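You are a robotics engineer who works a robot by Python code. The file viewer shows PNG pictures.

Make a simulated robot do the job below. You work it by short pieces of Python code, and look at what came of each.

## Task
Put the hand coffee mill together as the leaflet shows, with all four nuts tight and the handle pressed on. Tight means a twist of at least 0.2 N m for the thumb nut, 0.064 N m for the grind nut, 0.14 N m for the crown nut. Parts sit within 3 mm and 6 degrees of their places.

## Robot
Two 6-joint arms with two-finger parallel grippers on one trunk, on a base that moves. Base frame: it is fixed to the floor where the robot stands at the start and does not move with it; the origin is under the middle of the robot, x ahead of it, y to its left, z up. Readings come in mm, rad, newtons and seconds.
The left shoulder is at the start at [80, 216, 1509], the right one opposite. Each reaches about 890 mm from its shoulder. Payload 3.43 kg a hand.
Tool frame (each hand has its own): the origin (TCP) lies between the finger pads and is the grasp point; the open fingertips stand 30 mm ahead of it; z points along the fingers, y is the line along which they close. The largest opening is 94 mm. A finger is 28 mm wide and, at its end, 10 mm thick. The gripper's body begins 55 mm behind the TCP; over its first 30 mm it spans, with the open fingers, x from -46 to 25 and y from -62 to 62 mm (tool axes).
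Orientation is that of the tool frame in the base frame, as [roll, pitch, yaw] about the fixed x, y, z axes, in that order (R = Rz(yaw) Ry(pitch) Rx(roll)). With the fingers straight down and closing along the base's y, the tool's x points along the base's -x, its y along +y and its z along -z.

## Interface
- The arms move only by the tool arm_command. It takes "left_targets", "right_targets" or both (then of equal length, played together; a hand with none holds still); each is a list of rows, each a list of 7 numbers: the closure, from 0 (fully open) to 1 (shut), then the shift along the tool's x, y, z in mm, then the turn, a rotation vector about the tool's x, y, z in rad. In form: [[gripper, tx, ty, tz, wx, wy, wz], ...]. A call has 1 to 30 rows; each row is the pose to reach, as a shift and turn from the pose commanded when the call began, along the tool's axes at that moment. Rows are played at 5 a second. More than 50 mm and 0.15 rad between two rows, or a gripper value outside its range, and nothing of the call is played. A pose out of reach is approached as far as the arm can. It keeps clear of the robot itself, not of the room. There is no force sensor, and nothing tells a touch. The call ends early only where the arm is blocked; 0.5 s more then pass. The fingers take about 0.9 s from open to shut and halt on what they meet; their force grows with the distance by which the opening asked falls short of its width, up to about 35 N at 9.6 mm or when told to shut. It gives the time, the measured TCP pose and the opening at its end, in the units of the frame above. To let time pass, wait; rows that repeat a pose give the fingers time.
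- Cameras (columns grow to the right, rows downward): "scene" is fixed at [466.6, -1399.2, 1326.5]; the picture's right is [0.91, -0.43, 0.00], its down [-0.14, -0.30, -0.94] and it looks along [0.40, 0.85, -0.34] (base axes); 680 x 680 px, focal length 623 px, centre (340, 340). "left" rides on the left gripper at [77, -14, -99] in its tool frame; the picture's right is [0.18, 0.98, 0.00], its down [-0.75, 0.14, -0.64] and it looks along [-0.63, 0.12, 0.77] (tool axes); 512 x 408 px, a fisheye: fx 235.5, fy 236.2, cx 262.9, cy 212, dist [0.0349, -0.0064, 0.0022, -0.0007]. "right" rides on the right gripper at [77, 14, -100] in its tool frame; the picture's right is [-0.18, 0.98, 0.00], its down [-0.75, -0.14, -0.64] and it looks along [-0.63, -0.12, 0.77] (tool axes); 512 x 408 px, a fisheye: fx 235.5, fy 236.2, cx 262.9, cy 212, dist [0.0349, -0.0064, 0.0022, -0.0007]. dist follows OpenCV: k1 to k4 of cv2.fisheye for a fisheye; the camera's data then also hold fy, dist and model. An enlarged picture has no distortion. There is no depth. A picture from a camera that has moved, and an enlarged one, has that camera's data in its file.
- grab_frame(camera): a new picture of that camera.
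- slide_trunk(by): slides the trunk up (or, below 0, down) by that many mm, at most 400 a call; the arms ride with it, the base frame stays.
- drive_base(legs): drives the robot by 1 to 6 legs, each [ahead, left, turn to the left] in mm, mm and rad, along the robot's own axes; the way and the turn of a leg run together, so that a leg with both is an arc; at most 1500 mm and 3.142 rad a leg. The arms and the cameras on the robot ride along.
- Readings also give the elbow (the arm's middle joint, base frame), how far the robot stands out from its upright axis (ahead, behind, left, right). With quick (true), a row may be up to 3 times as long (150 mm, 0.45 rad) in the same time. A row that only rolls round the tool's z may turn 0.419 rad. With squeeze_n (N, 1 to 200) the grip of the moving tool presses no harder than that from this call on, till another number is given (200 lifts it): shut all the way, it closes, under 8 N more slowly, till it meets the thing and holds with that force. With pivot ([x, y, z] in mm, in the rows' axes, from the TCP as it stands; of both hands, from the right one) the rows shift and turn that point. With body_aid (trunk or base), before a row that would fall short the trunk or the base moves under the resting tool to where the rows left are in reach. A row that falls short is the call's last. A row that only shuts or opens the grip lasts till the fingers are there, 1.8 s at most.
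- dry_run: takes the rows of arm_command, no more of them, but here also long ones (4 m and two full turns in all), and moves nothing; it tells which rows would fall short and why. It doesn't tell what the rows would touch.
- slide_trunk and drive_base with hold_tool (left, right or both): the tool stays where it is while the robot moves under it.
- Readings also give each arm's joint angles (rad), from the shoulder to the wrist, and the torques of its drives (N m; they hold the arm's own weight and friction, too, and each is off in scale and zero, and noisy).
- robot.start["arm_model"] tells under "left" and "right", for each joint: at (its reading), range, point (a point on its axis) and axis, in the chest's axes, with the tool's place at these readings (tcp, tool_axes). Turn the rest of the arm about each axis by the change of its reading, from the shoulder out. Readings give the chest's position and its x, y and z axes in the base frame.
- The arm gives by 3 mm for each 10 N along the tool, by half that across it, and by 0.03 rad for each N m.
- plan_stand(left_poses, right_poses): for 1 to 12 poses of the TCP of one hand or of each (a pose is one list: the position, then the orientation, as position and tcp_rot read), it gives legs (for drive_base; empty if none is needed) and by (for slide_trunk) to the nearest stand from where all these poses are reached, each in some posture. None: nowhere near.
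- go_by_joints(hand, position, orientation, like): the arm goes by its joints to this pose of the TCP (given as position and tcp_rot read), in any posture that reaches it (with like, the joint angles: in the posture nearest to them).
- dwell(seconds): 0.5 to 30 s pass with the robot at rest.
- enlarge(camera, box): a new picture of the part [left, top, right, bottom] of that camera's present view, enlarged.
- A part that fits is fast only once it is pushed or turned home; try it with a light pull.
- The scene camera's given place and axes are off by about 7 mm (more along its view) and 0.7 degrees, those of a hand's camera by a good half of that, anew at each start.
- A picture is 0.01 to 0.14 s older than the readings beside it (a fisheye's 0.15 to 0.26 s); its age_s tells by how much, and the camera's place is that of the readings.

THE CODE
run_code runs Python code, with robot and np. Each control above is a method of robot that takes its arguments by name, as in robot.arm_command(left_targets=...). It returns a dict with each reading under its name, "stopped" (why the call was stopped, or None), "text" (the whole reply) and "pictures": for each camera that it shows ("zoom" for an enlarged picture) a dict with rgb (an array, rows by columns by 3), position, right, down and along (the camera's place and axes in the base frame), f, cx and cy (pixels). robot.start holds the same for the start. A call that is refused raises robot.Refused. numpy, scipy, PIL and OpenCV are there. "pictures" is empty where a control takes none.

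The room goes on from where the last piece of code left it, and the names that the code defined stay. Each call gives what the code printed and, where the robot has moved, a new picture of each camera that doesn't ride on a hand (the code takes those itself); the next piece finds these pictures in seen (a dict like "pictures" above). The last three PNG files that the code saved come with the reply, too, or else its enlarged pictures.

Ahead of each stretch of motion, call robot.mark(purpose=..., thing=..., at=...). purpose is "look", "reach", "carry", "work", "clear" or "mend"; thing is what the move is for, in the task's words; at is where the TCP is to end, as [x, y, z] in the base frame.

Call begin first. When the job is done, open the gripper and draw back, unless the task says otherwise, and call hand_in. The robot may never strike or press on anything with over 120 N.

Request:
begin()

```text
The code runs in /workdir/runs/start0.
time: 0.0
left_position: [574.7, 277.3, 1098.0]
left_tcp_rot: [3.141, 0.002, 3.142]
left_width: 94.2
left_joint angles: [0.124, 0.464, 0.0, 1.548, 0.0, -2.011, -0.124]
left_joint torques: [0.37, 14.81, 0.25, 7.56, -0.06, -0.05, 0.02]
left_elbow: [273.2, 239.7, 1198.5]
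right_position: [435.4, -150.1, 1000.1]
right_tcp_rot: [3.141, 0.0, 3.14]
right_width: 93.8
right_joint angles: [-0.183, 0.028, 0.0, 1.841, 0.0, -1.868, 0.185]
right_joint torques: [-0.08, 9.52, 0.24, 6.94, -0.05, -0.03, -0.03]
right_elbow: [127.4, -208.5, 1146.8]
trunk travel left (down, up): [-840.0, 0.0]
robot x, y, heading: [-5.5, -0.1, 0.001]
stands out: [621.0, 332.0, 339.0, 304.0]
chest position: [0.8, 0.1, 1508.4]
chest axes: [[1.0, 0.0, -0.0002], [0.0, 1.0, 0.0], [0.0002, 0.0, 1.0]]
at 0 s; pictures: scene
```

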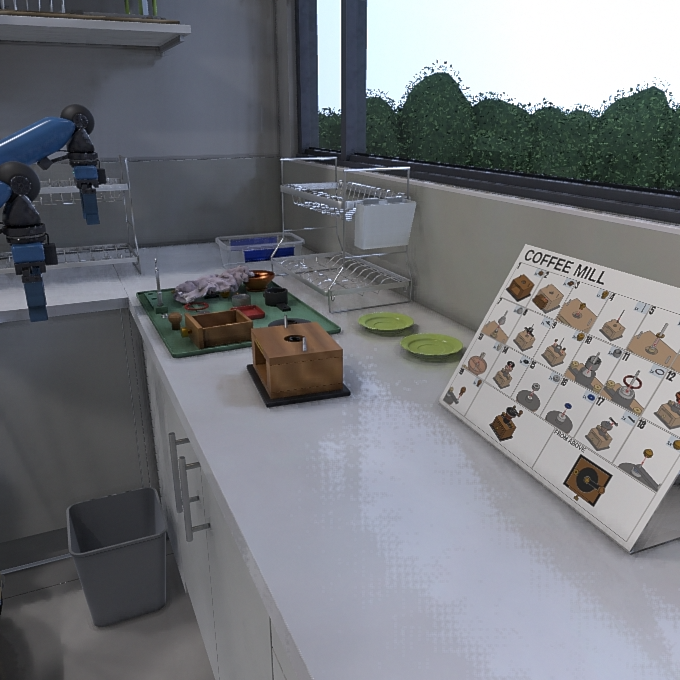

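```python
from PIL import Image
import os, json
print(robot.start.keys())
def save(p,name):
    Image.fromarray(p['rgb']).save(name)
def zoom(cam,box,name):
    r=robot.enlarge(camera=cam,box=box)
    p=r['pictures']['zoom']; save(p,name); return p
z=zoom('scene',[430,230,680,560],'leaf.png')
print({k:(v if k!='rgb' else v.shape) for k,v in z.items()})
z=zoom('scene',[125,230,365,420],'tray.png')
print(json.dumps(robot.start['arm_model'],default=lambda o:o.tolist()))
```

```text
dict_keys(['stopped', 'text', 'time', 'left_position', 'left_tcp_rot', 'left_width', 'left_joint angles', 'left_joint torques', 'left_elbow', 'right_position', 'right_tcp_rot', 'right_width', 'right_joint angles', 'right_joint torques', 'right_elbow', 'trunk travel left (down, up)', 'robot x, y, heading', 'stands out', 'chest position', 'chest axes', 'pictures', 'arm_model'])
{'position': array([  466.6, -1399.2,  1326.5]), 'right': array([ 0.905 , -0.4254,  0.    ]), 'down': array([-0.1426, -0.3035, -0.9421]), 'along': array([ 0.4007,  0.8526, -0.3354]), 'f': 1283.1, 'cx': -20.6, 'cy': 226.7, 'age_s': 0.106, 'rgb': (680, 680, 3)}
{"left": {"at": [0.12339, 0.46496, 0.0, 1.54723, 0.0, -2.0101, -0.12339], "range": [[-1.8675, 1.8675], [-1.15192, 2.16421], [0.0, 0.0], [0.03491, 2.56563], [-2.86234, 2.86234], [-2.00713, 2.00713], [-3.00197, 3.00197]], "point": [[79.6, 215.6, 102.1], [79.7, 215.6, 0.2], [128.1, 221.6, -96.9], [273.8, 239.7, -307.1], [380.7, 252.9, -297.1], [574.4, 277.0, -204.8], [574.6, 277.0, -274.8]], "axis": [[-0.0002, 0.0, 1.0], [0.1231, -0.9924, 0.0], [0.0, 0.0, 0.0], [0.1231, -0.9924, 0.0], [-0.8972, -0.1113, -0.4274], [0.1231, -0.9924, 0.0], [-0.0023, -0.0003, 1.0]], "slides": [false, false, false, false, false, false, false], "tcp": [574.9, 277.0, -409.8], "tool_axes": [[-1.0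, 0.0, -0.0023], [0.0, 1.0, 0.0003], [0.0023, 0.0003, -1.0]]}, "right": {"at": [-0.18361, 0.0274, 0.0, 1.84062, 0.00035, -1.86768, 0.18431], "range": [[-1.8675, 1.8675], [-1.15192, 2.16421], [0.0, 0.0], [0.03491, 2.56563], [-2.86234, 2.86234], [-2.00713, 2.00713], [-3.00197, 3.00197]], "point": [[79.6, -215.7, 102.1], [79.7, -215.7, 0.2], [82.6, -215.1, -108.5], [125.9, -207.1, -361.1], [232.1, -187.4, -366.7], [435.1, -149.7, -303.4], [435.1, -149.7, -373.4]], "axis": [[0.0002, 0.0, -1.0], [0.1825, -0.9832, 0.0], [0.0, 0.0, 0.0], [0.1825, -0.9832, 0.0], [0.94, 0.1745, 0.2931], [0.1826, -0.9832, -0.0002], [0.0004, 0.0003, -1.0]], "slides": [false, false, false, false, false, false, false], "tcp": [435.2, -149.6, -508.4], "tool_axes": [[-1.0, 0.0007, -0.0004], [0.0007, 1.0, 0.0003], [0.0004, 0.0003, -1.0]]}}
at 0 s; pictures: leaf.png, tray.png
```

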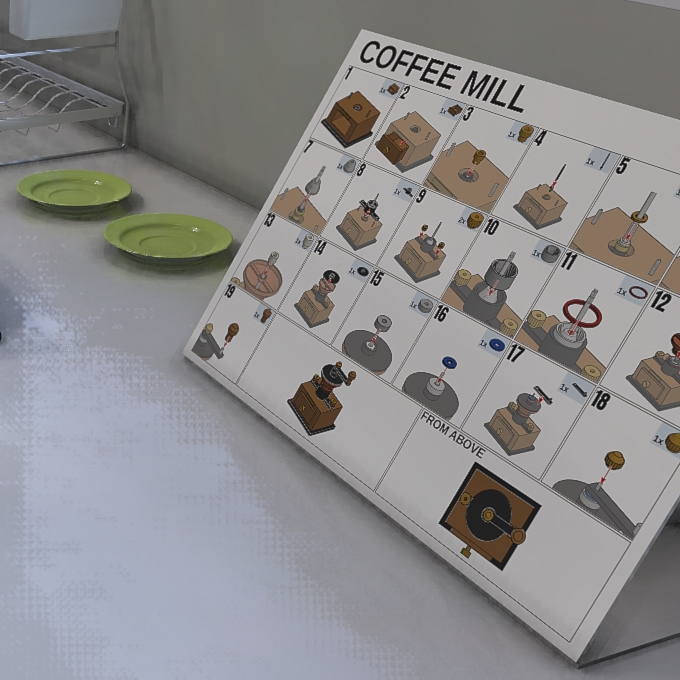

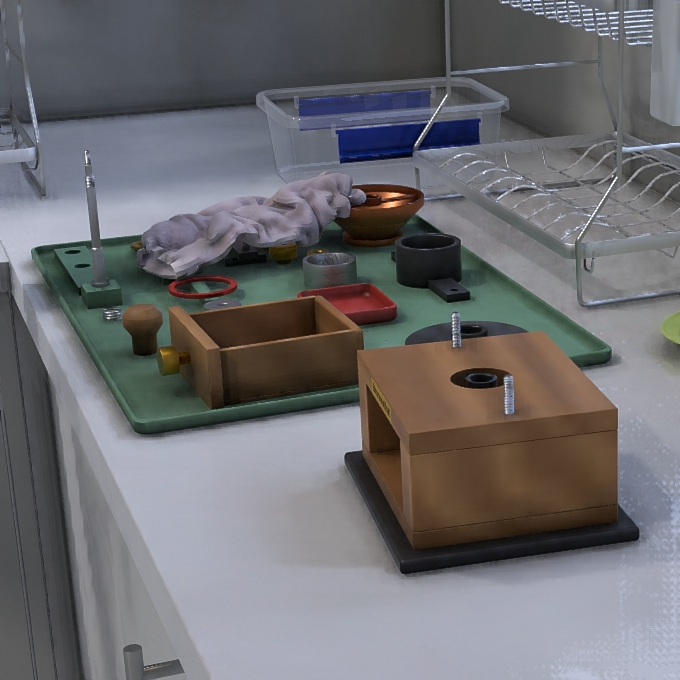

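```python
import cv2
S=robot.start['pictures']['scene']
def proj(p,X):
    X=np.atleast_2d(np.array(X,float)); d=X-p['position']
    z=d@p['along']; return np.stack([p['cx']+p['f']*(d@p['right'])/z,p['cy']+p['f']*(d@p['down'])/z],-1)
def ray(p,u,v):
    d=p['along']+p['right']*(u-p['cx'])/p['f']+p['down']*(v-p['cy'])/p['f']; return d/np.linalg.norm(d)
def hit(p,u,v,z):
    d=ray(p,u,v); return p['position']+d*(z-p['position'][2])/d[2]
# mosaic at 6x
def mosaic(cam,box,tile=113,sc=6):
    l,t,r_,b=box
    out=np.zeros(((b-t)*sc,(r_-l)*sc,3),np.uint8)
    for y in range(t,b,tile):
        for x in range(l,r_,tile):
            x0=min(x,r_-tile); y0=min(y,b-tile)
            p=robot.enlarge(camera=cam,box=[x0,y0,x0+tile,y0+tile])['pictures']['zoom']
            im=cv2.resize(p['rgb'],(tile*sc,tile*sc),interpolation=cv2.INTER_CUBIC)
            out[(y0-t)*sc:(y0-t+tile)*sc,(x0-l)*sc:(x0-l+tile)*sc]=im
    return out
M=mosaic('scene',[430,235,680,560])
Image.fromarray(M).save('leafM.png')
print(M.shape)
```

```text
(1950, 1500, 3)
at 0 s; pictures: leafM.png
```

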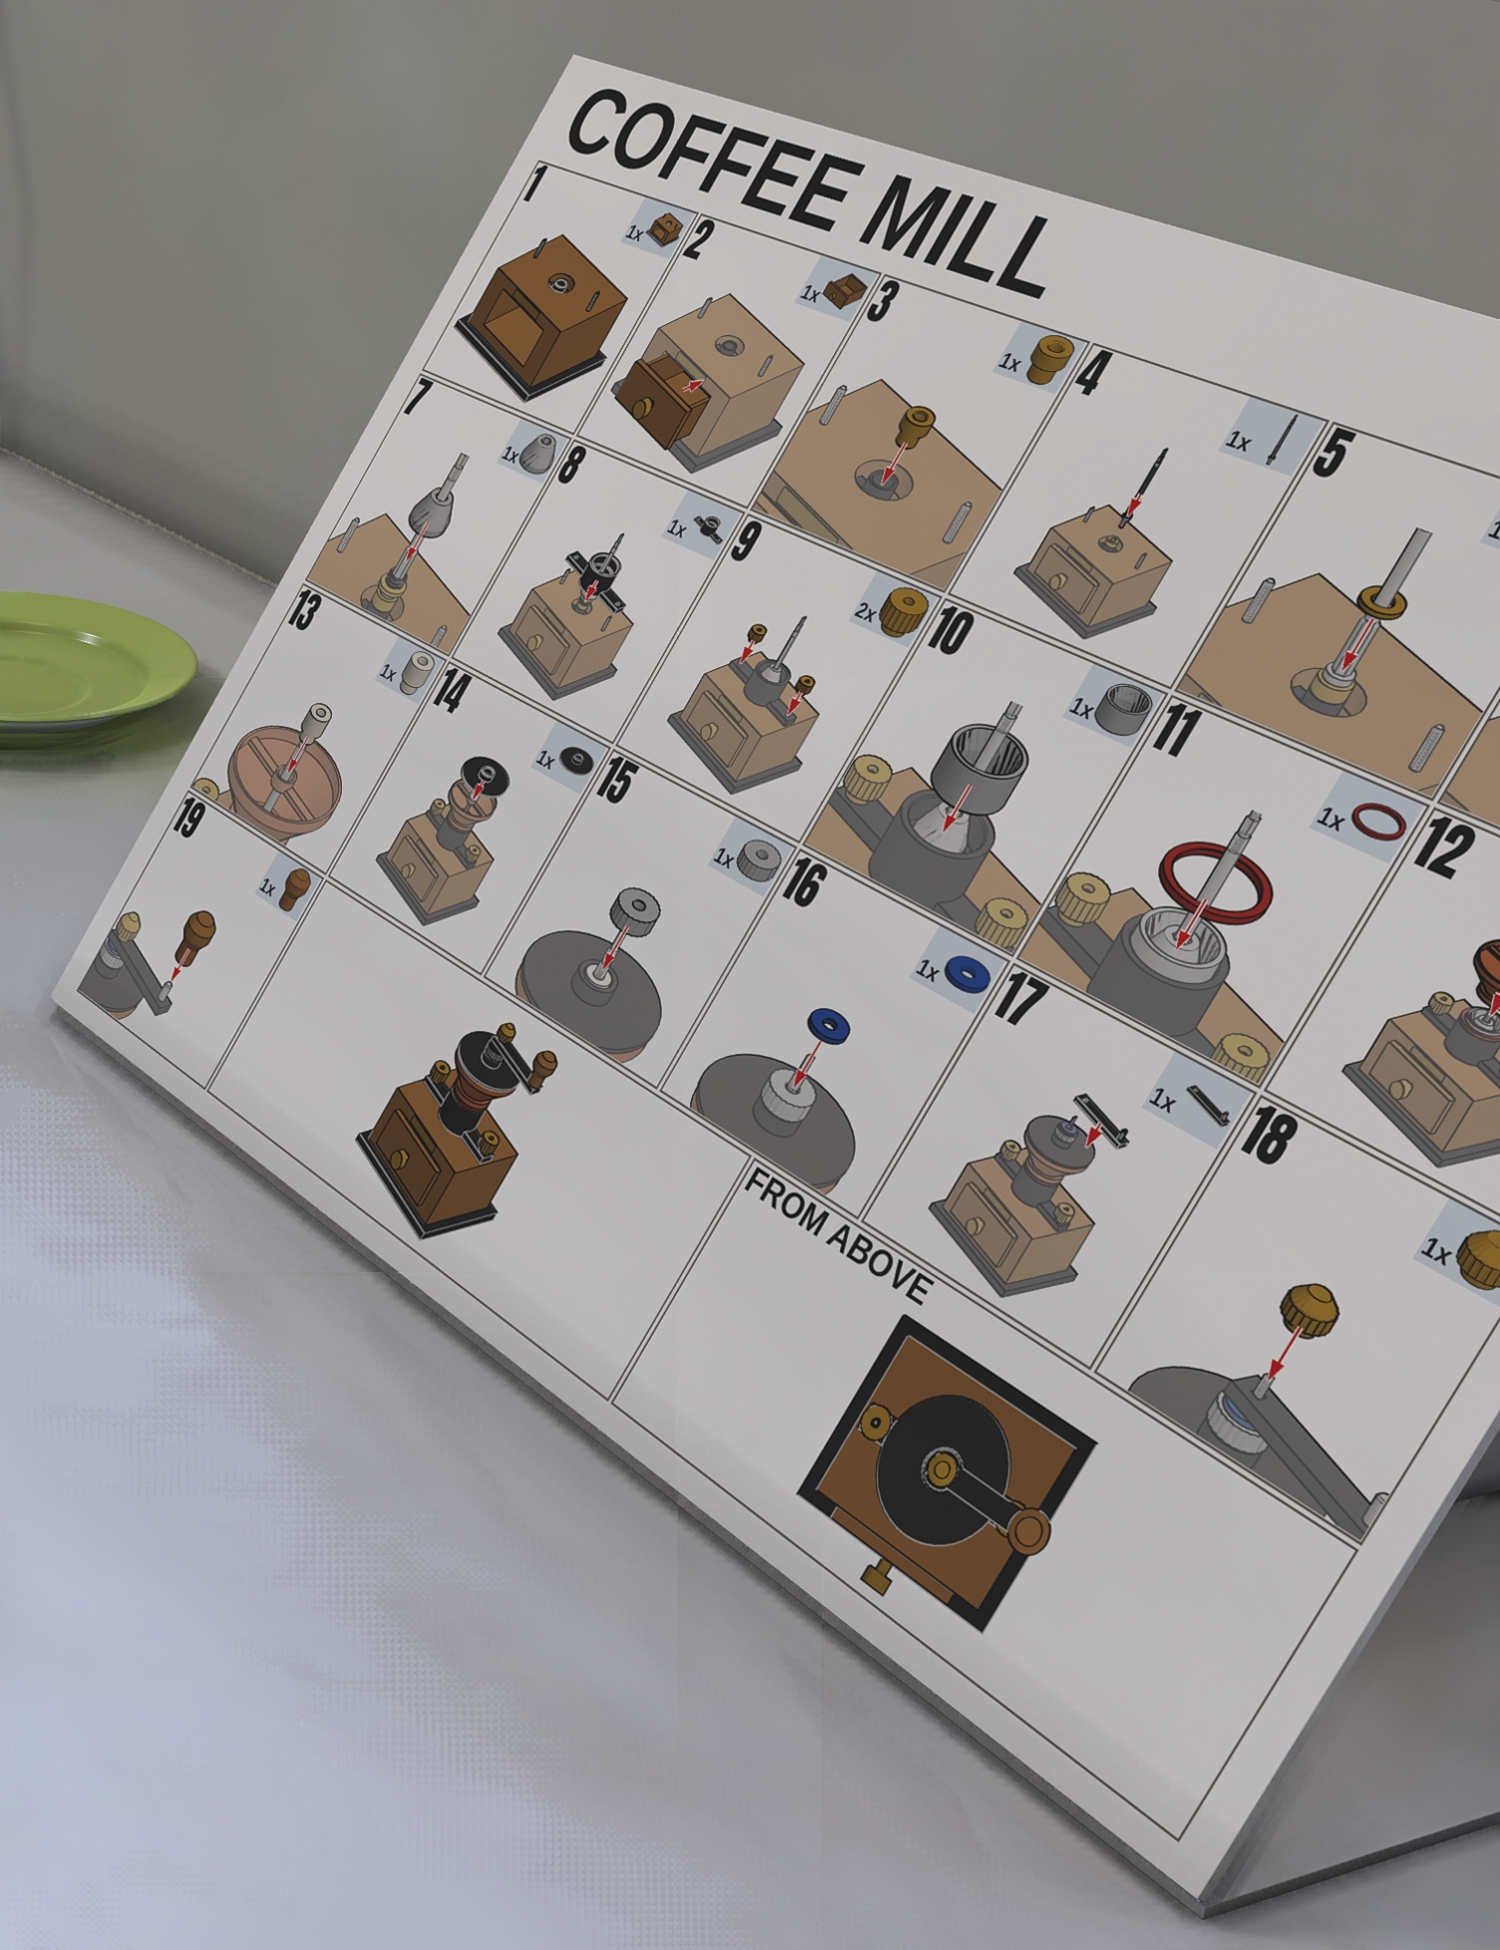

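```python
src=np.float32([[539,161],[1329,421],[1180,1839],[78,990]])
# grid: 6 columns; point 2 is the corner of col 4/5 at top
src=np.float32([[539,161],[1329,421],[1180,1839],[78,990]])
dst=np.float32([[0,0],[4*400,0],[6*400,4*400+0],[0,4*400]])
# use grid points of rows instead
src=np.float32([[539,161],[1329,421],[1358,1549],[190,790]])
dst=np.float32([[0,0],[1600,0],[2400,1200],[0,1200]])
H=cv2.getPerspectiveTransform(src,dst)
W=cv2.warpPerspective(M,H,(2400,1800),flags=cv2.INTER_CUBIC)
Image.fromarray(W[:1200,:1300]).save('leafA.png')
Image.fromarray(W[:1200,1100:]).save('leafB.png')
T=mosaic('scene',[128,245,360,415])
Image.fromarray(T).save('trayM.png')
```

```text
at 0 s; pictures: leafA.png, leafB.png, trayM.png
```

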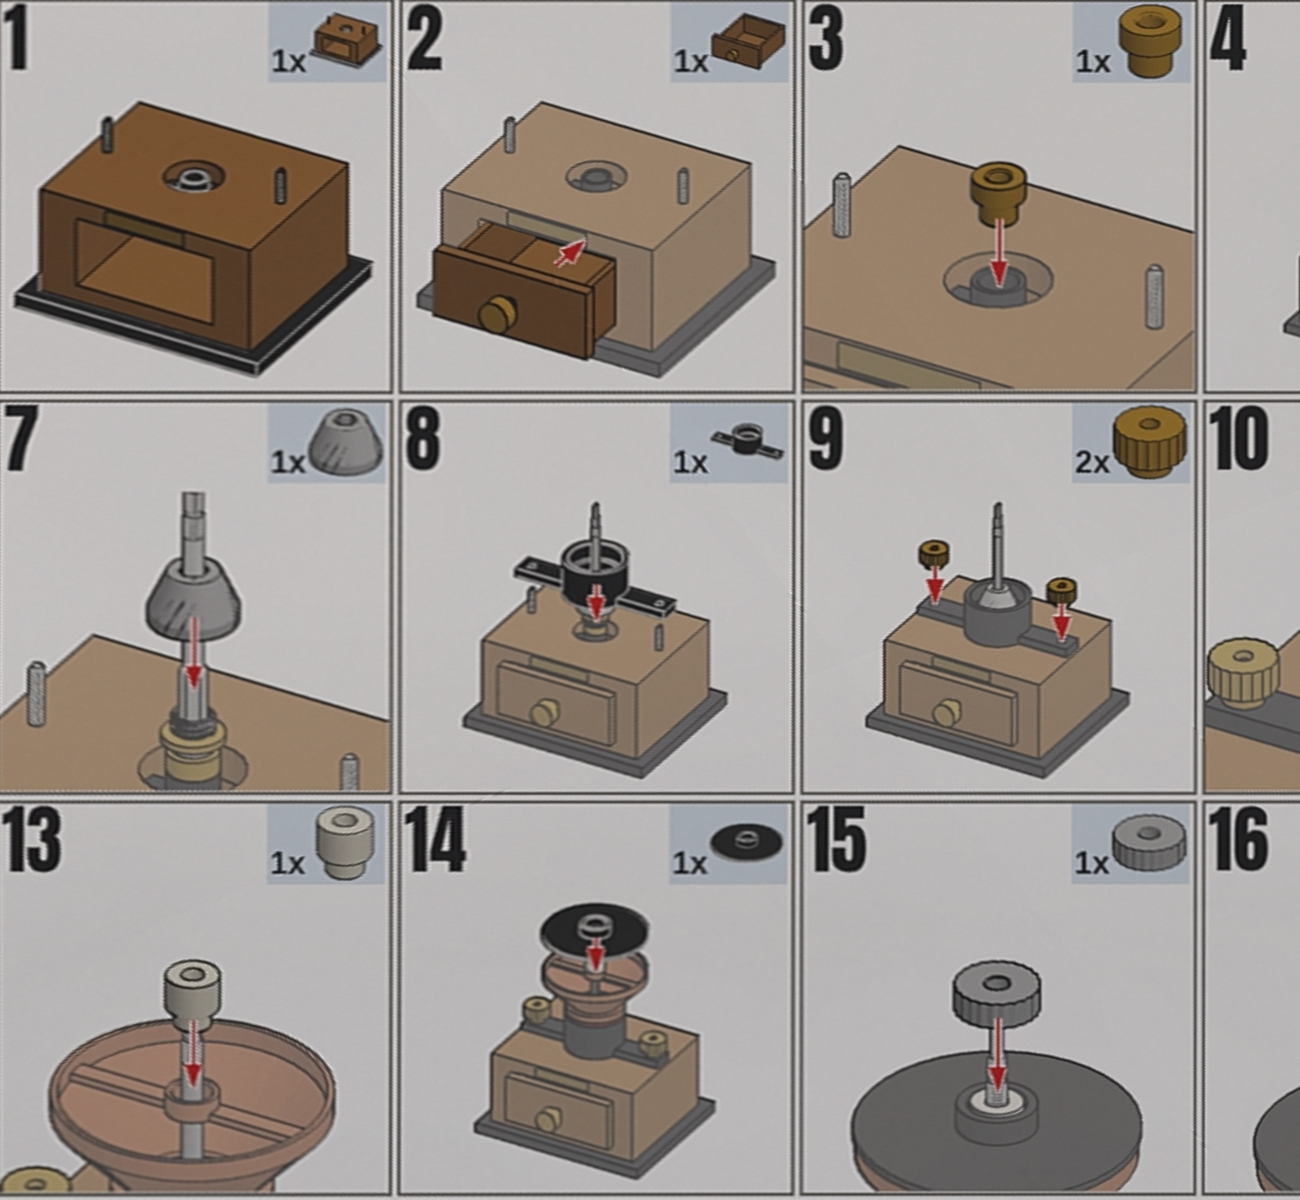

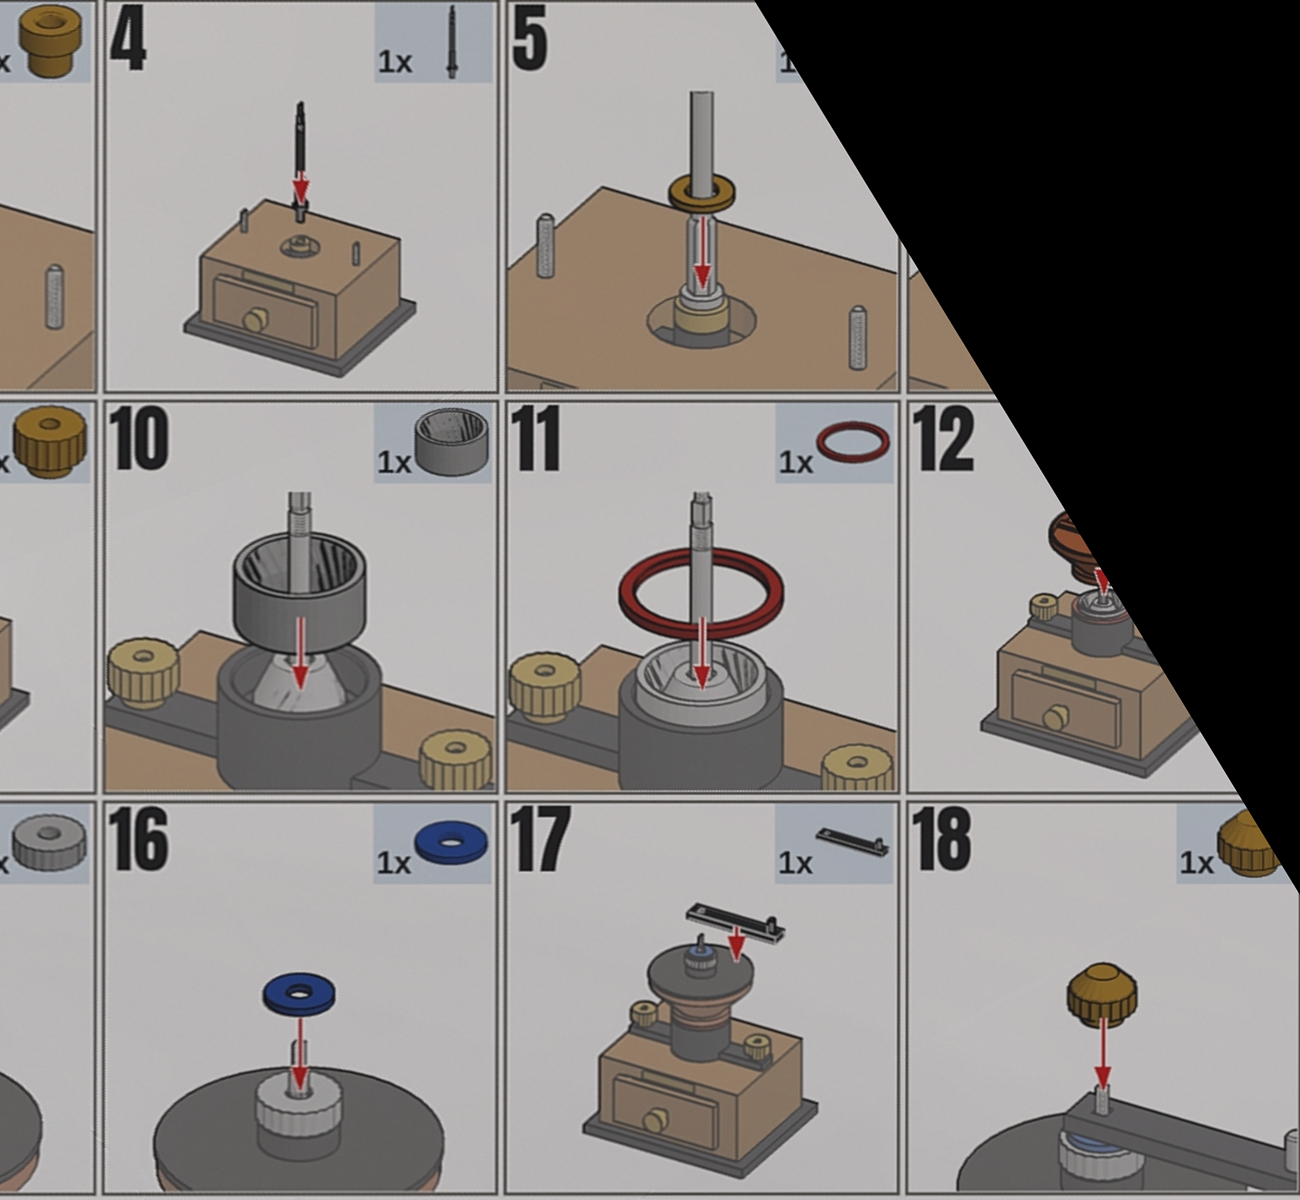

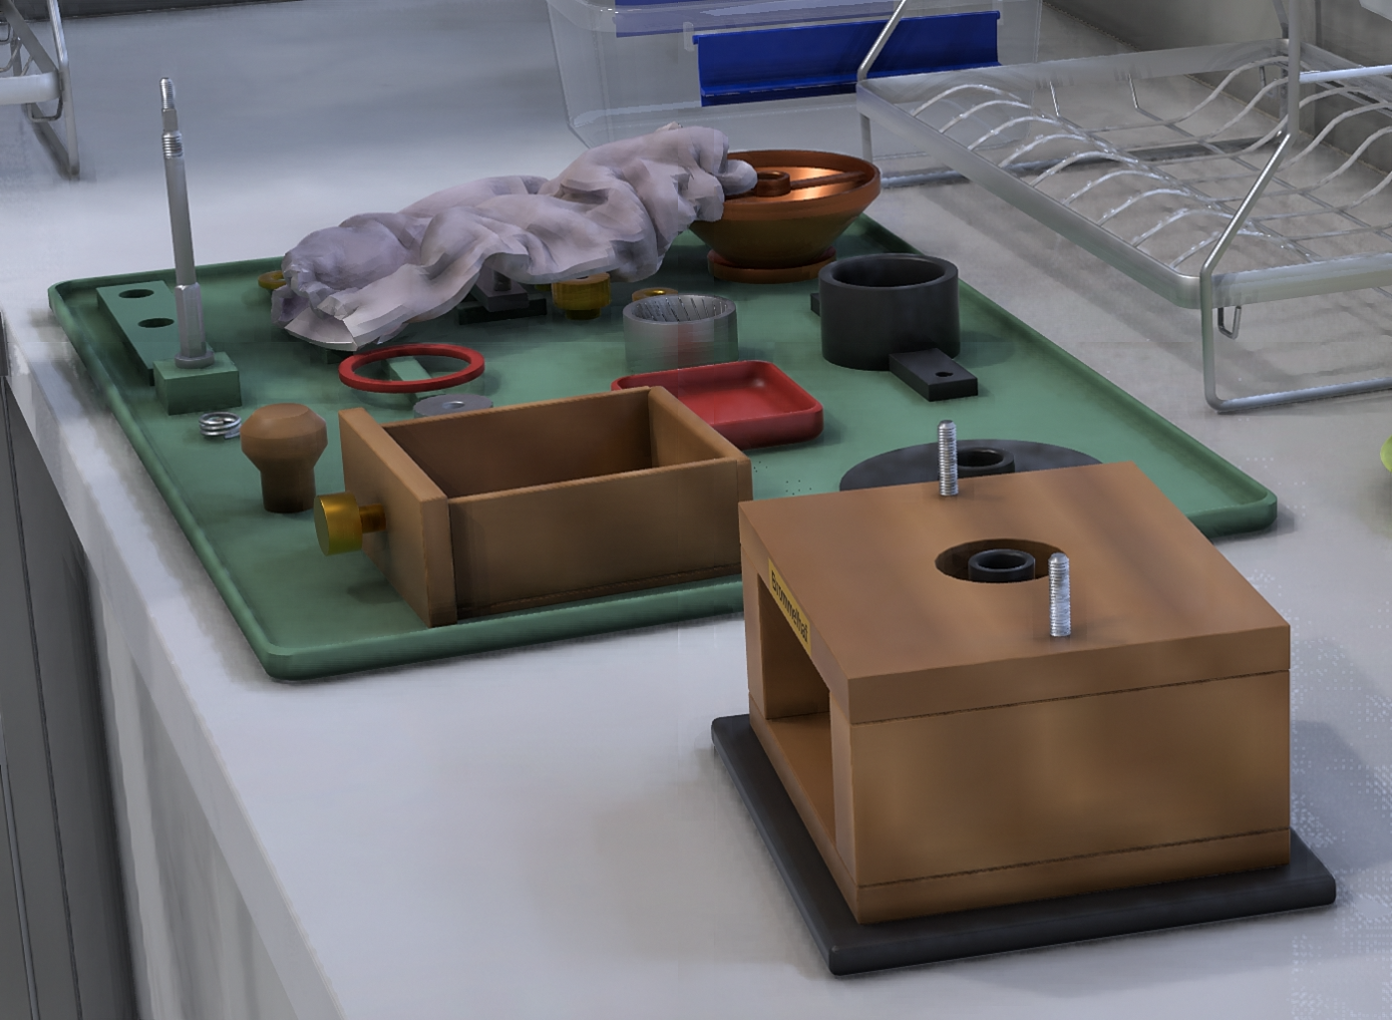

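```python
for c in ['left','right']:
    r=robot.grab_frame(camera=c); p=r['pictures'][c]; save(p,c+'.png'); print({k:(v if k!='rgb' else v.shape) for k,v in p.items()})
Image.fromarray(W[1200:,:]).save('leafC.png')
```

```text
{'position': array([ 499.1,  261.3, 1196.5]), 'right': array([-1.849e-01,  9.828e-01, -8.000e-04]), 'down': array([0.7526, 0.1421, 0.6431]), 'along': array([ 0.6321,  0.1183, -0.7659]), 'f': 235.5, 'cx': 262.9, 'cy': 212.0, 'fy': 236.2, 'dist': array([ 0.0349, -0.0064,  0.0022, -0.0007]), 'model': 'fisheye', 'age_s': 0.207, 'rgb': (408, 512, 3)}
{'position': array([ 357. , -136.1, 1097.9]), 'right': array([0.186 , 0.9826, 0.0013]), 'down': array([ 0.7542, -0.1435,  0.6406]), 'along': array([ 0.6297, -0.1182, -0.7678]), 'f': 235.5, 'cx': 262.9, 'cy': 212.0, 'fy': 236.2, 'dist': array([ 0.0349, -0.0064,  0.0022, -0.0007]), 'model': 'fisheye', 'age_s': 0.222, 'rgb': (408, 512, 3)}
at 0 s; pictures: left.png, right.png
```

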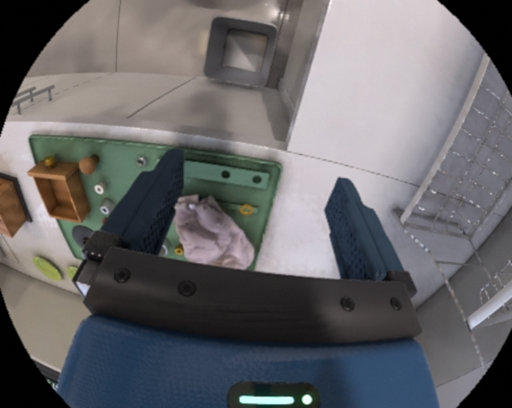

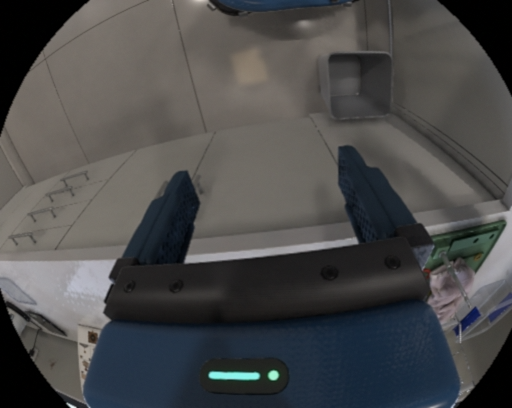

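```python
L0=zoom('left',[0,120,150,270],'l1.png'); print({k:(v if k!='rgb' else v.shape) for k,v in L0.items()})
L1=zoom('left',[150,140,290,280],'l2.png')
R0=zoom('right',[400,200,512,330],'r1.png')
```

```text
{'position': array([ 499.1,  261.3, 1196.5]), 'right': array([-1.849e-01,  9.828e-01, -8.000e-04]), 'down': array([0.7526, 0.1421, 0.6431]), 'along': array([ 0.6321,  0.1183, -0.7659]), 'f': 199.2, 'cx': 427.0, 'cy': 427.0, 'age_s': 0.207, 'rgb': (512, 512, 3)}
at 0 s; pictures: l1.png, l2.png, r1.png
```

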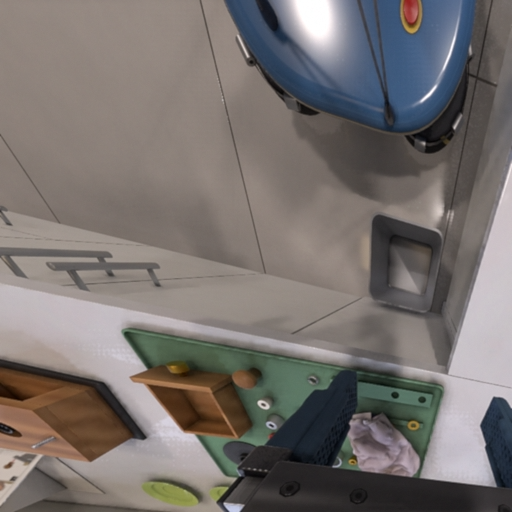

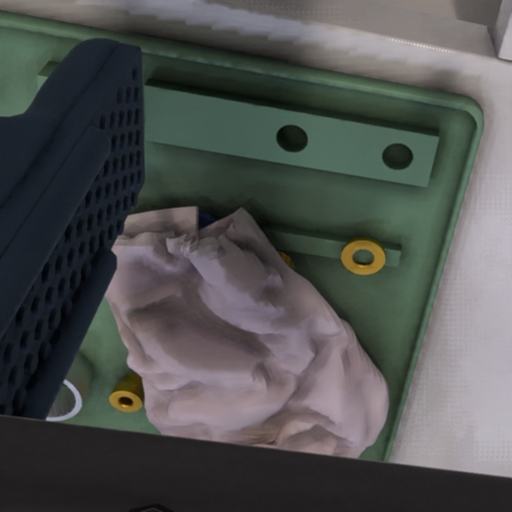

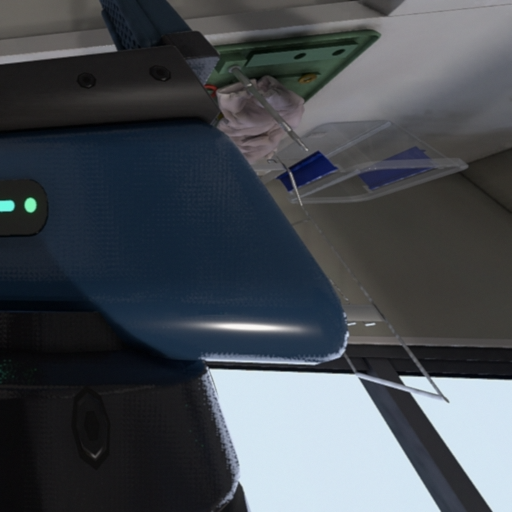

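```python
def tri(obs):
    A=np.zeros((3,3)); b=np.zeros(3); rays=[]
    for p,u,v in obs:
        d=ray(p,u,v); P=np.eye(3)-np.outer(d,d); A+=P; b+=P@p['position']; rays.append((p['position'],P))
    X=np.linalg.solve(A,b)
    return X.round(1),[round(float(np.linalg.norm(P@(X-o))),1) for o,P in rays]
def sT(u,v): return (S,128+u/6,245+v/6)
print('tray corner near',tri([sT(272,660),(L0,124,330)]))
print('tray corner far',tri([sT(52,288),(L1,480,103)]))
print('hole1',tri([sT(136,293),(L1,397,156)]))
print('hole2',tri([sT(156,323),(L1,292,138)]))
print('handle top',tri([sT(283,412),(L0,242,380)]))
print('stud',tri([sT(946,422),(L0,33,447)]))
print('stud',tri([sT(948,494),(L0,54,437)]))
print('plinth',tri([sT(713,720),(L0,103,383)]))
```

```text
tray corner near (array([ 664.5, -176.4,  870.1]), [0.2, 0.2])
tray corner far (array([663.1, 321. , 878.3]), [0.1, 0.1])
hole1 (array([695.7, 288.5, 880.6]), [0.5, 0.5])
hole2 (array([696. , 238.7, 879.2]), [0.4, 0.4])
handle top (array([702.6,  -4.6, 903.5]), [2.8, 2.8])
stud (array([ 852.3, -331. ,  970.5]), [3.6, 3.6])
stud (array([ 852.2, -330.7,  946.4]), [3.6, 3.6])
plinth (array([ 782.1, -291.4,  867. ]), [3.4, 3.4])
at 0 s; pictures: none, as the robot has not moved
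```

```python
g1=zoom('scene',[0,210,113,323],'g1.png')
g2=zoom('scene',[30,120,143,233],'g2.png')
def ortho(pics,z,xr,yr,res):
    # image: up=+x, left=+y
    xs=np.arange(xr[1],xr[0],-res); ys=np.arange(yr[1],yr[0],-res)
    XX,YY=np.meshgrid(xs,ys,indexing='ij'); P=np.stack([XX,YY,np.full_like(XX,z)],-1).reshape(-1,3)
    out=np.zeros((len(xs),len(ys),3),np.uint8)
    for p in pics:
        uv=projany(p,P).reshape(len(xs),len(ys),2).astype(np.float32)
        h,w=p['rgb'].shape[:2]
        m=(uv[...,0]>1)&(uv[...,0]<w-1)&(uv[...,1]>1)&(uv[...,1]<h-1)
        im=cv2.remap(p['rgb'],uv[...,0]-.5,uv[...,1]-.5,cv2.INTER_CUBIC)
        out[m]=im[m]
    return out
def projany(p,X):
    X=np.atleast_2d(np.array(X,float)); d=X-p['position']
    x,y,z=d@p['right'],d@p['down'],d@p['along']
    if p.get('model')=='fisheye':
        r=np.hypot(x,y); th=np.arctan2(r,z); k=p['dist']
        td=th*(1+k[0]*th**2+k[1]*th**4+k[2]*th**6+k[3]*th**8)
        return np.stack([p['cx']+p['f']*td*x/r,p['cy']+p['fy']*td*y/r],-1)
    uv=np.stack([p['cx']+p['f']*x/z,p['cy']+p['f']*y/z],-1); uv[z<=0]=-1e4
    return uv
def grid(im,xr,yr,res,step=100):
    im=im.copy()
    for x in np.arange(np.ceil(xr[0]/step)*step,xr[1],step):
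        v=int(round((xr[1]-x)/res)); cv2.line(im,(0,v),(12,v),(255,0,0),1); cv2.putText(im,str(int(x)),(14,v+4),0,0.45,(255,0,0),1)
        for y in np.arange(np.ceil(yr[0]/step)*step,yr[1],step):
            u=int(round((yr[1]-y)/res)); cv2.drawMarker(im,(u,v),(255,0,0),cv2.MARKER_CROSS,6,1)
    for y in np.arange(np.ceil(yr[0]/step)*step,yr[1],step):
        u=int(round((yr[1]-y)/res)); cv2.putText(im,str(int(y)),(u-12,14),0,0.45,(255,0,0),1)
    return im
Rf=robot.grab_frame(camera='right')['pictures']['right']
o=ortho([Rf,L0],0,(-200,900),(-900,700),2)
Image.fromarray(grid(o,(-200,900),(-900,700),2)).save('floor.png')
```

```text
at 0 s; pictures: g1.png, g2.png, floor.png
```

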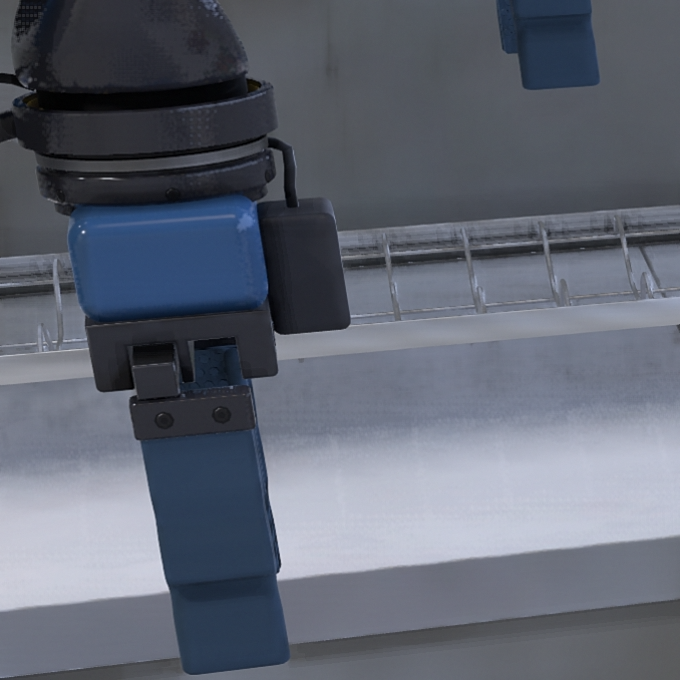

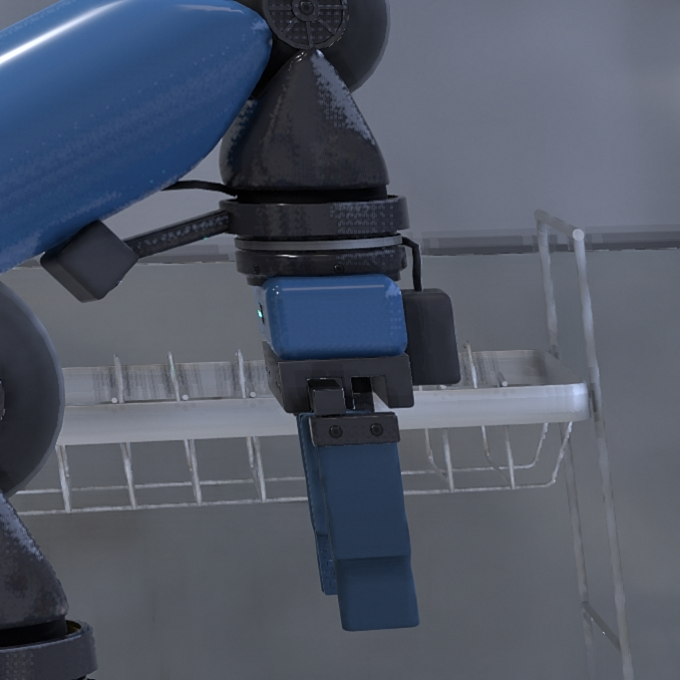

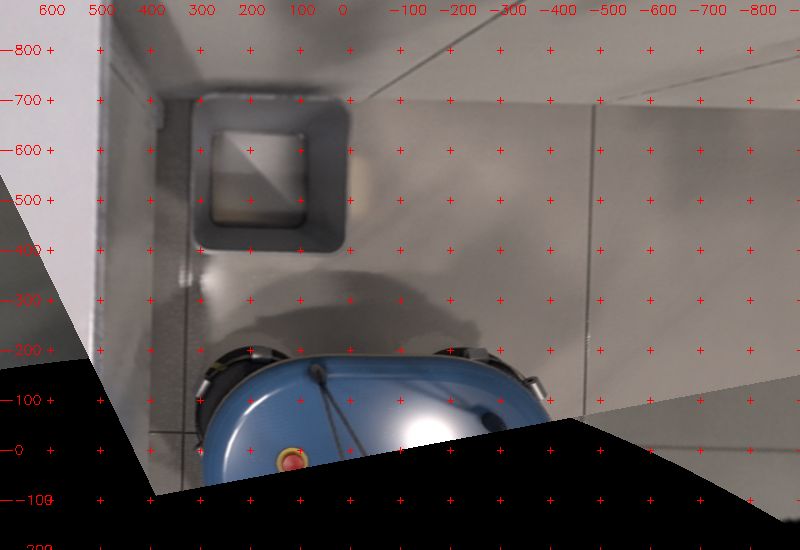

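```python
def zoom_at(cam,full,X,half):
    uv=projany(full,X)[0]
    l=int(round(uv[0]-half)); t=int(round(uv[1]-half))
    h,w=full['rgb'].shape[:2]
    l=max(0,min(l,w-2*half)); t=max(0,min(t,h-2*half))
    return robot.enlarge(camera=cam,box=[l,t,l+2*half,t+2*half])['pictures']['zoom']
Lf=robot.grab_frame(camera='left')['pictures']['left']
tilesL0=[]
for x in (700,800,900):
    for y in (-380,-250,-130,-20,90,190,290):
        try: tilesL0.append(zoom_at('left',Lf,[x,y,880],32))
        except Exception as e: print(x,y,e)
o=ortho([Lf]+tilesL0,875,(620,1050),(-520,380),0.6)
Image.fromarray(grid(o,(620,1050),(-520,380),0.6,50)).save('top.png')
```

```text
at 0 s; pictures: top.png
```

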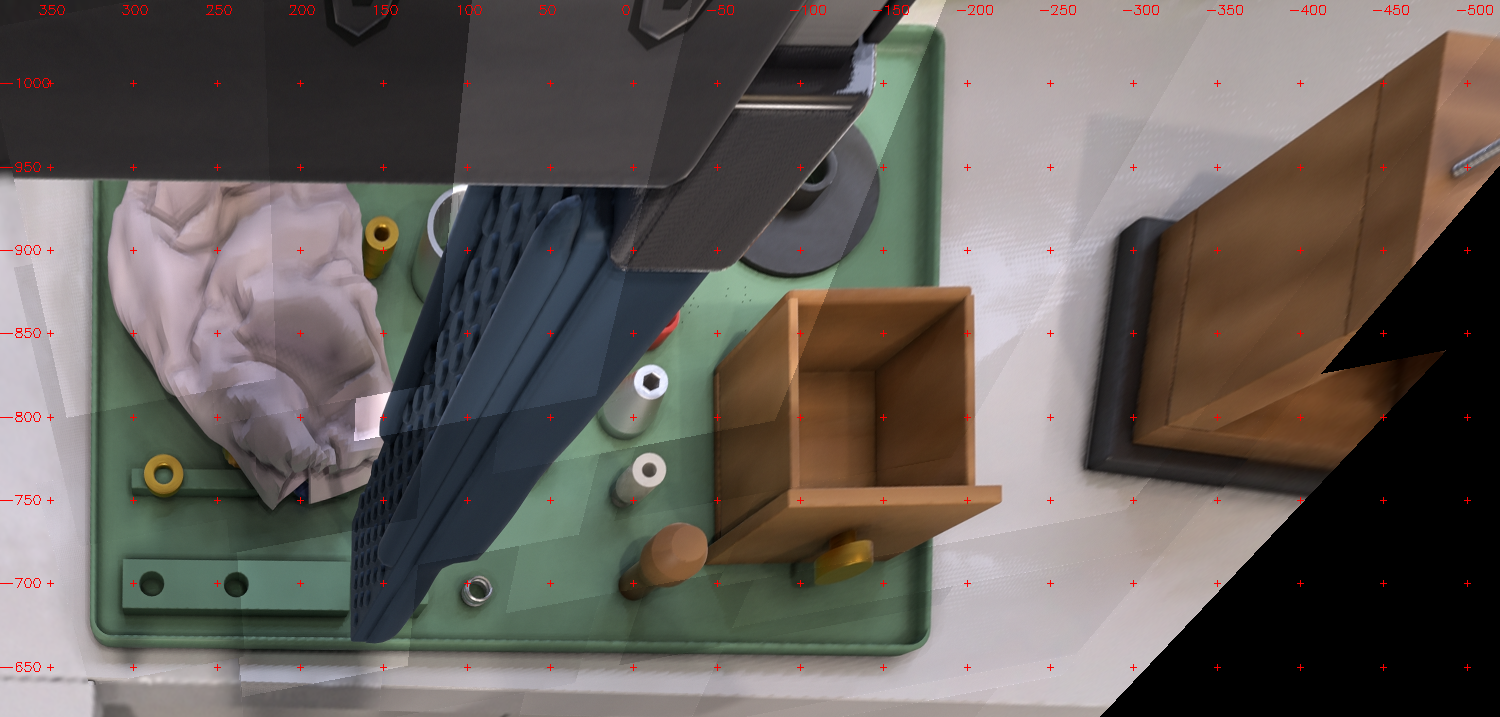

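```python
from scipy.spatial.transform import Rotation as Ro
from scipy.optimize import least_squares
np.set_printoptions(suppress=True,precision=2,linewidth=160)
AM=robot.start['arm_model']
def fk_chest(h,q):
    m=AM[h]; T=np.eye(4); pts=[]
    for i in range(7):
        a=np.array(m['axis'][i],float); p=np.array(m['point'][i],float)
        pts.append(T[:3,:3]@p+T[:3,3])
        if i==2: continue
        R=Ro.from_rotvec(a/np.linalg.norm(a)*(q[i]-m['at'][i])).as_matrix()
        A=np.eye(4);A[:3,:3]=R;A[:3,3]=p-R@p; T=T@A
    return T[:3,:3]@np.array(m['tcp'])+T[:3,3], T[:3,:3]@np.array(m['tool_axes']).T, pts
IDX=[0,1,3,4,5,6]
def ik(h,pos,R,chest,q0=None):
    # chest=(x,y,z,heading)
    Rc=Ro.from_euler('z',chest[3]).as_matrix(); p=Rc.T@(np.array(pos,float)-np.array(chest[:3])); Rl=Rc.T@R
    rng=np.array(AM[h]['range'])[IDX]
    q0=np.array(AM[h]['at'] if q0 is None else q0,float)
    def f(x):
        q=np.zeros(7);q[IDX]=x; P,Rr,_=fk_chest(h,q)
        return np.r_[P-p,200*Ro.from_matrix(Rr@Rl.T).as_rotvec()]
    s=least_squares(f,np.clip(q0[IDX],rng[:,0]+1e-3,rng[:,1]-1e-3),bounds=(rng[:,0],rng[:,1]),max_nfev=60)
    q=np.zeros(7);q[IDX]=s.x
    return q,float(np.linalg.norm(s.fun))
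def Rt(az=0,tilt=0):
    # az: heading of the approach (deg), camera behind; tilt: fingers lean ahead along az (deg; <0 puts the camera on top)
    return Ro.from_euler('z',az,degrees=True).as_matrix()@Ro.from_euler('y',-tilt,degrees=True).as_matrix()@np.diag([-1.,1,-1])
print(Rt(0,35))
# envelope for the vertical tool
for dz in (100,150,200,250,300,350,400,450):
    ok=[d for d in range(200,700,20) if ik('left',[80+d,216,1509-dz-205],Rt(),(0,0,1508.5,0))[1]<1]
    print('wrist below shoulder',dz,'TCP z',1509-dz-205,ok[:1],ok[-1:])
for n,o in dict(hopper=[sT(770,180)],housing=[sT(890,268)],ring=[sT(680,308)],nut=[sT(580,283)],gasket=[sT(412,366)],wash=[sT(453,404)],lid=[sT(975,458)],shaft=[sT(196,362)],stud2=[sT(1060,635)]).items():
    z=dict(hopper=918,housing=905,ring=895,nut=888,gasket=880,wash=880,lid=880,shaft=888,stud2=946)[n]
    print(n,hit(*o[0],z))
```

```text
[[-0.82  0.    0.57]
 [ 0.    1.    0.  ]
 [-0.57  0.   -0.82]]
wrist below shoulder 100 TCP z 1204 [620] [660]
wrist below shoulder 150 TCP z 1154 [580] [660]
wrist below shoulder 200 TCP z 1104 [520] [640]
wrist below shoulder 250 TCP z 1054 [200] [620]
wrist below shoulder 300 TCP z 1004 [200] [600]
wrist below shoulder 350 TCP z 954 [200] [580]
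wrist below shoulder 400 TCP z 904 [200] [540]
wrist below shoulder 450 TCP z 854 [200] [500]
hopper [973.2  223.08 918.  ]
housing [986.38  97.6  905.  ]
ring [894.84 108.83 895.  ]
nut [873.43 192.39 888.  ]
gasket [781.35 121.45 880.  ]
wash [783.98  60.02 880.  ]
lid [950.71 -97.44 880.  ]
shaft [695.97 138.15 888.  ]
stud2 [ 841.78 -456.62  946.  ]
at 0 s; pictures: none, as the robot has not moved
```

```python
print('bin near-left',tri([(S,76,555),(L0,374,217)]))
print('bin near-right',tri([(S,165,534),(L0,371,296)]))
print('bin far-left',tri([(S,68,506),(L0,440,236)]))
print('handle end',tri([(S,172,433),(L0,113,254)]),tri([(S,183,457),(L0,160,266)]))
a=zoom('scene',[0,400,280,680],'a.png')
b=zoom('left',[130,0,330,110],'b.png')
c=zoom('right',[180,0,400,130],'c.png')
print(robot.plan_stand(left_poses=[[847,-394,1110,3.1416,0,3.1416],[873,192,910,3.1416,0,3.1416],[930,260,910,3.1416,0,3.1416],[697,138,1000,3.1416,0,3.1416]]))
```

```text
bin near-left (array([421.5,  74.7, 276.8]), [6.1, 6.1])
bin near-right (array([641.1,  66.8, 276.6]), [4.3, 4.3])
bin far-left (array([420.7, 291.8, 289.7]), [11.7, 11.7])
handle end (array([ 611.8, -277.3,  742.9]), [19.8, 19.8]) (array([ 628.8, -270.7,  681.6]), [20.4, 20.4])
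{'stopped': None, 'text': 'legs: None\nby: None', 'legs': None, 'by': None, 'pictures': {}}
at 0 s; pictures: scene, a.png, b.png, c.png
```

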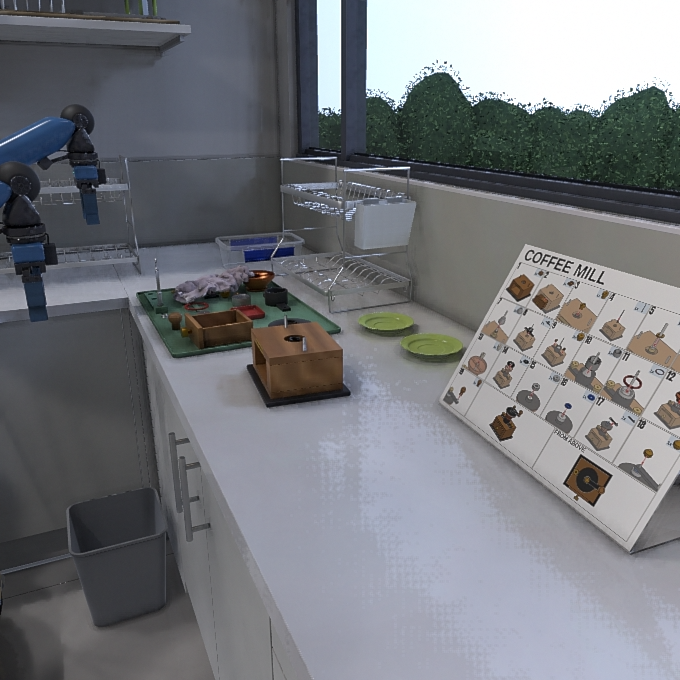

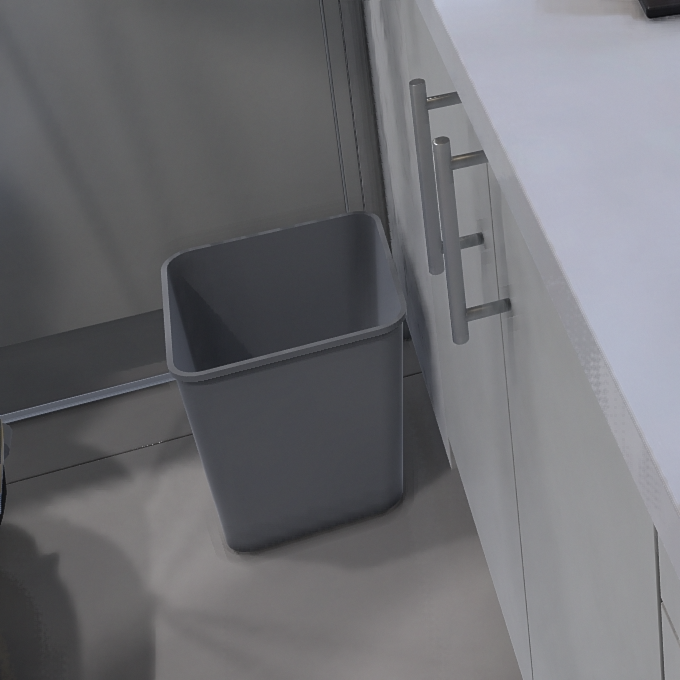

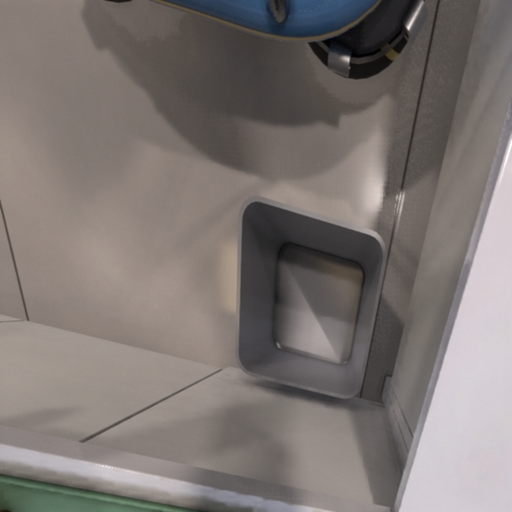

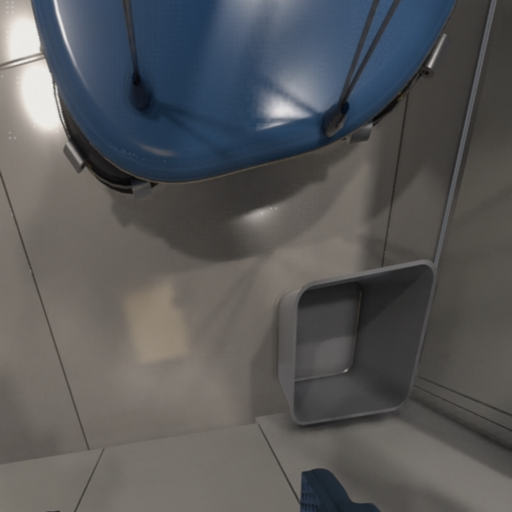

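```python
print('bin corner xlo ylo',tri([(b,247,203),(c,288,292)]))
print('bin corner xhi ylo',tri([(b,241,370),(c,294,422)]))
print('bin corner xlo yhi',tri([(b,381,236),(c,434,263)]))
print('eyelet',tri([(b,277,10),(c,336,122)]))
print('wheel clip',tri([(b,339,72),(c,362,135)]),tri([(b,416,14),(c,437,52)]))
for z in (250,300): print(z,hit(c,250,166,z),hit(c,165,183,z),hit(c,85,140,z),hit(b,300,38,z),hit(b,378,5,z))
print(hit(b,365,78,60),hit(b,410,45,60),hit(c,110,186,60))
print('counter edge',tri([(a,655,520),(S,0,0)][:1]+[(L0,20,287)]), hit(S,290,640,865),hit(S,150,355,865))
```

```text
bin corner xlo ylo (array([418.7,  63.7, 219.8]), [0.1, 0.1])
bin corner xhi ylo (array([651.5,  66.3, 264.2]), [3.2, 3.2])
bin corner xlo yhi (array([421.2, 292. , 286.3]), [0.3, 0.3])
eyelet (array([237.9, 113.5, 287.1]), [5.0, 5.0])
wheel clip (array([242.6, 192.2, 172.9]), [5.1, 5.1]) (array([176.1, 293.2, 174.8]), [1.2, 1.2])
250 [247.57  -2.23 250.  ] [ 240.56 -137.14  250.  ] [ 174.35 -247.31  250.  ] [248.66 138.86 250.  ] [203.74 238.69 250.  ]
300 [254.03 -10.13 300.  ] [ 247.43 -137.08  300.  ] [ 185.12 -240.75  300.  ] [261.89 145.33 300.  ] [219.34 239.88 300.  ]
[217.79 228.09  60.  ] [171.36 294.94  60.  ] [ 198.3  -244.51   60.  ]
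counter edge (array([ 707.3, -671.2,  620.9]), [18.1, 18.1]) [ 618.23 -966.2   865.  ] [ 622.71 -142.54  865.  ]
at 0 s; pictures: none, as the robot has not moved
```

```python
import time
ST=dict(robot.start); LOG=[]
def upd(r):
    for k,v in r.items():
        if k not in('pictures','text'): ST[k]=v
    LOG.append({k:v for k,v in r.items() if k not in('pictures','text')})
    if r.get('stopped'): print('STOPPED:',r['stopped'])
    return r
def pose(h): return np.array(ST[h+'_position'],float),Ro.from_euler('xyz',ST[h+'_tcp_rot']).as_matrix()
def show(h):
    p,R=pose(h); print(h,'pos',p,'zaxis',np.round(R[:,2],4).tolist(),'xaxis',np.round(R[:,0],4).tolist(),'w',ST[h+'_width'],'q',np.array(ST[h+'_joint angles']),'tq',np.array(ST[h+'_joint torques']))
VIEWS={}
def frame(cam):
    r=robot.grab_frame(camera=cam); p=r['pictures'][cam]; p['cam']=cam; return p
def zat(cam,full,X,half):
    p=zoom_at(cam,full,X,half); p['cam']=cam; return p
for p in tilesL0+[Lf,L0,L1,b]: p['cam']='left'
S['cam']='scene'
VIEWS['L0']=tilesL0
robot.mark(purpose='reach',thing='the parts of the coffee mill',at=[900,15,1098])
r=upd(robot.drive_base(legs=[[165,-262,0]]))
print(r['text'])
Lf=frame('left'); Rf=frame('right')
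t0=time.time()
tiles=[zat('left',Lf,[x,y,880],36) for x in (700,800,900,1000) for y in (-400,-250,-130,-20,90,190,290)]
VIEWS['L1']=tiles; print(time.time()-t0)
o=ortho([Lf]+tiles,875,(620,1070),(-520,380),0.6)
Image.fromarray(grid(o,(620,1070),(-520,380),0.6,50)).save('top.png')
save(Lf,'left.png'); save(Rf,'right.png')
```

```text
time: 2.4
left_position: [742.4, 12.0, 1098.6]
left_tcp_rot: [-3.14, 0.004, 3.142]
left_width: 94.2
left_joint angles: [0.124, 0.464, 0.0, 1.546, 0.0, -2.011, -0.124]
left_joint torques: [0.46, 14.6, 0.02, 7.98, 0.06, 0.07, -0.04]
left_elbow: [442.1, -26.3, 1203.0]
right_position: [602.3, -414.9, 1001.0]
right_tcp_rot: [-3.14, 0.002, 3.14]
right_width: 93.8
right_joint angles: [-0.183, 0.028, 0.0, 1.84, 0.0, -1.868, 0.185]
right_joint torques: [-0.16, 9.14, -0.03, 7.18, -0.18, 0.01, 0.01]
right_elbow: [291.3, -472.6, 1148.4]
trunk travel left (down, up): [-840.0, 0.0]
robot x, y, heading: [165.7, -264.1, 0.0]
stands out: [620.0, 387.0, 362.0, 361.0]
chest position: [166.9, -263.5, 1508.5]
chest axes: [[1.0, 0.0002, 0.0009], [-0.0002, 1.0, -0.0021], [-0.0009, 0.0021, 1.0]]
20.40436339378357
at 2 s; pictures: scene, top.png, left.png, right.png
```

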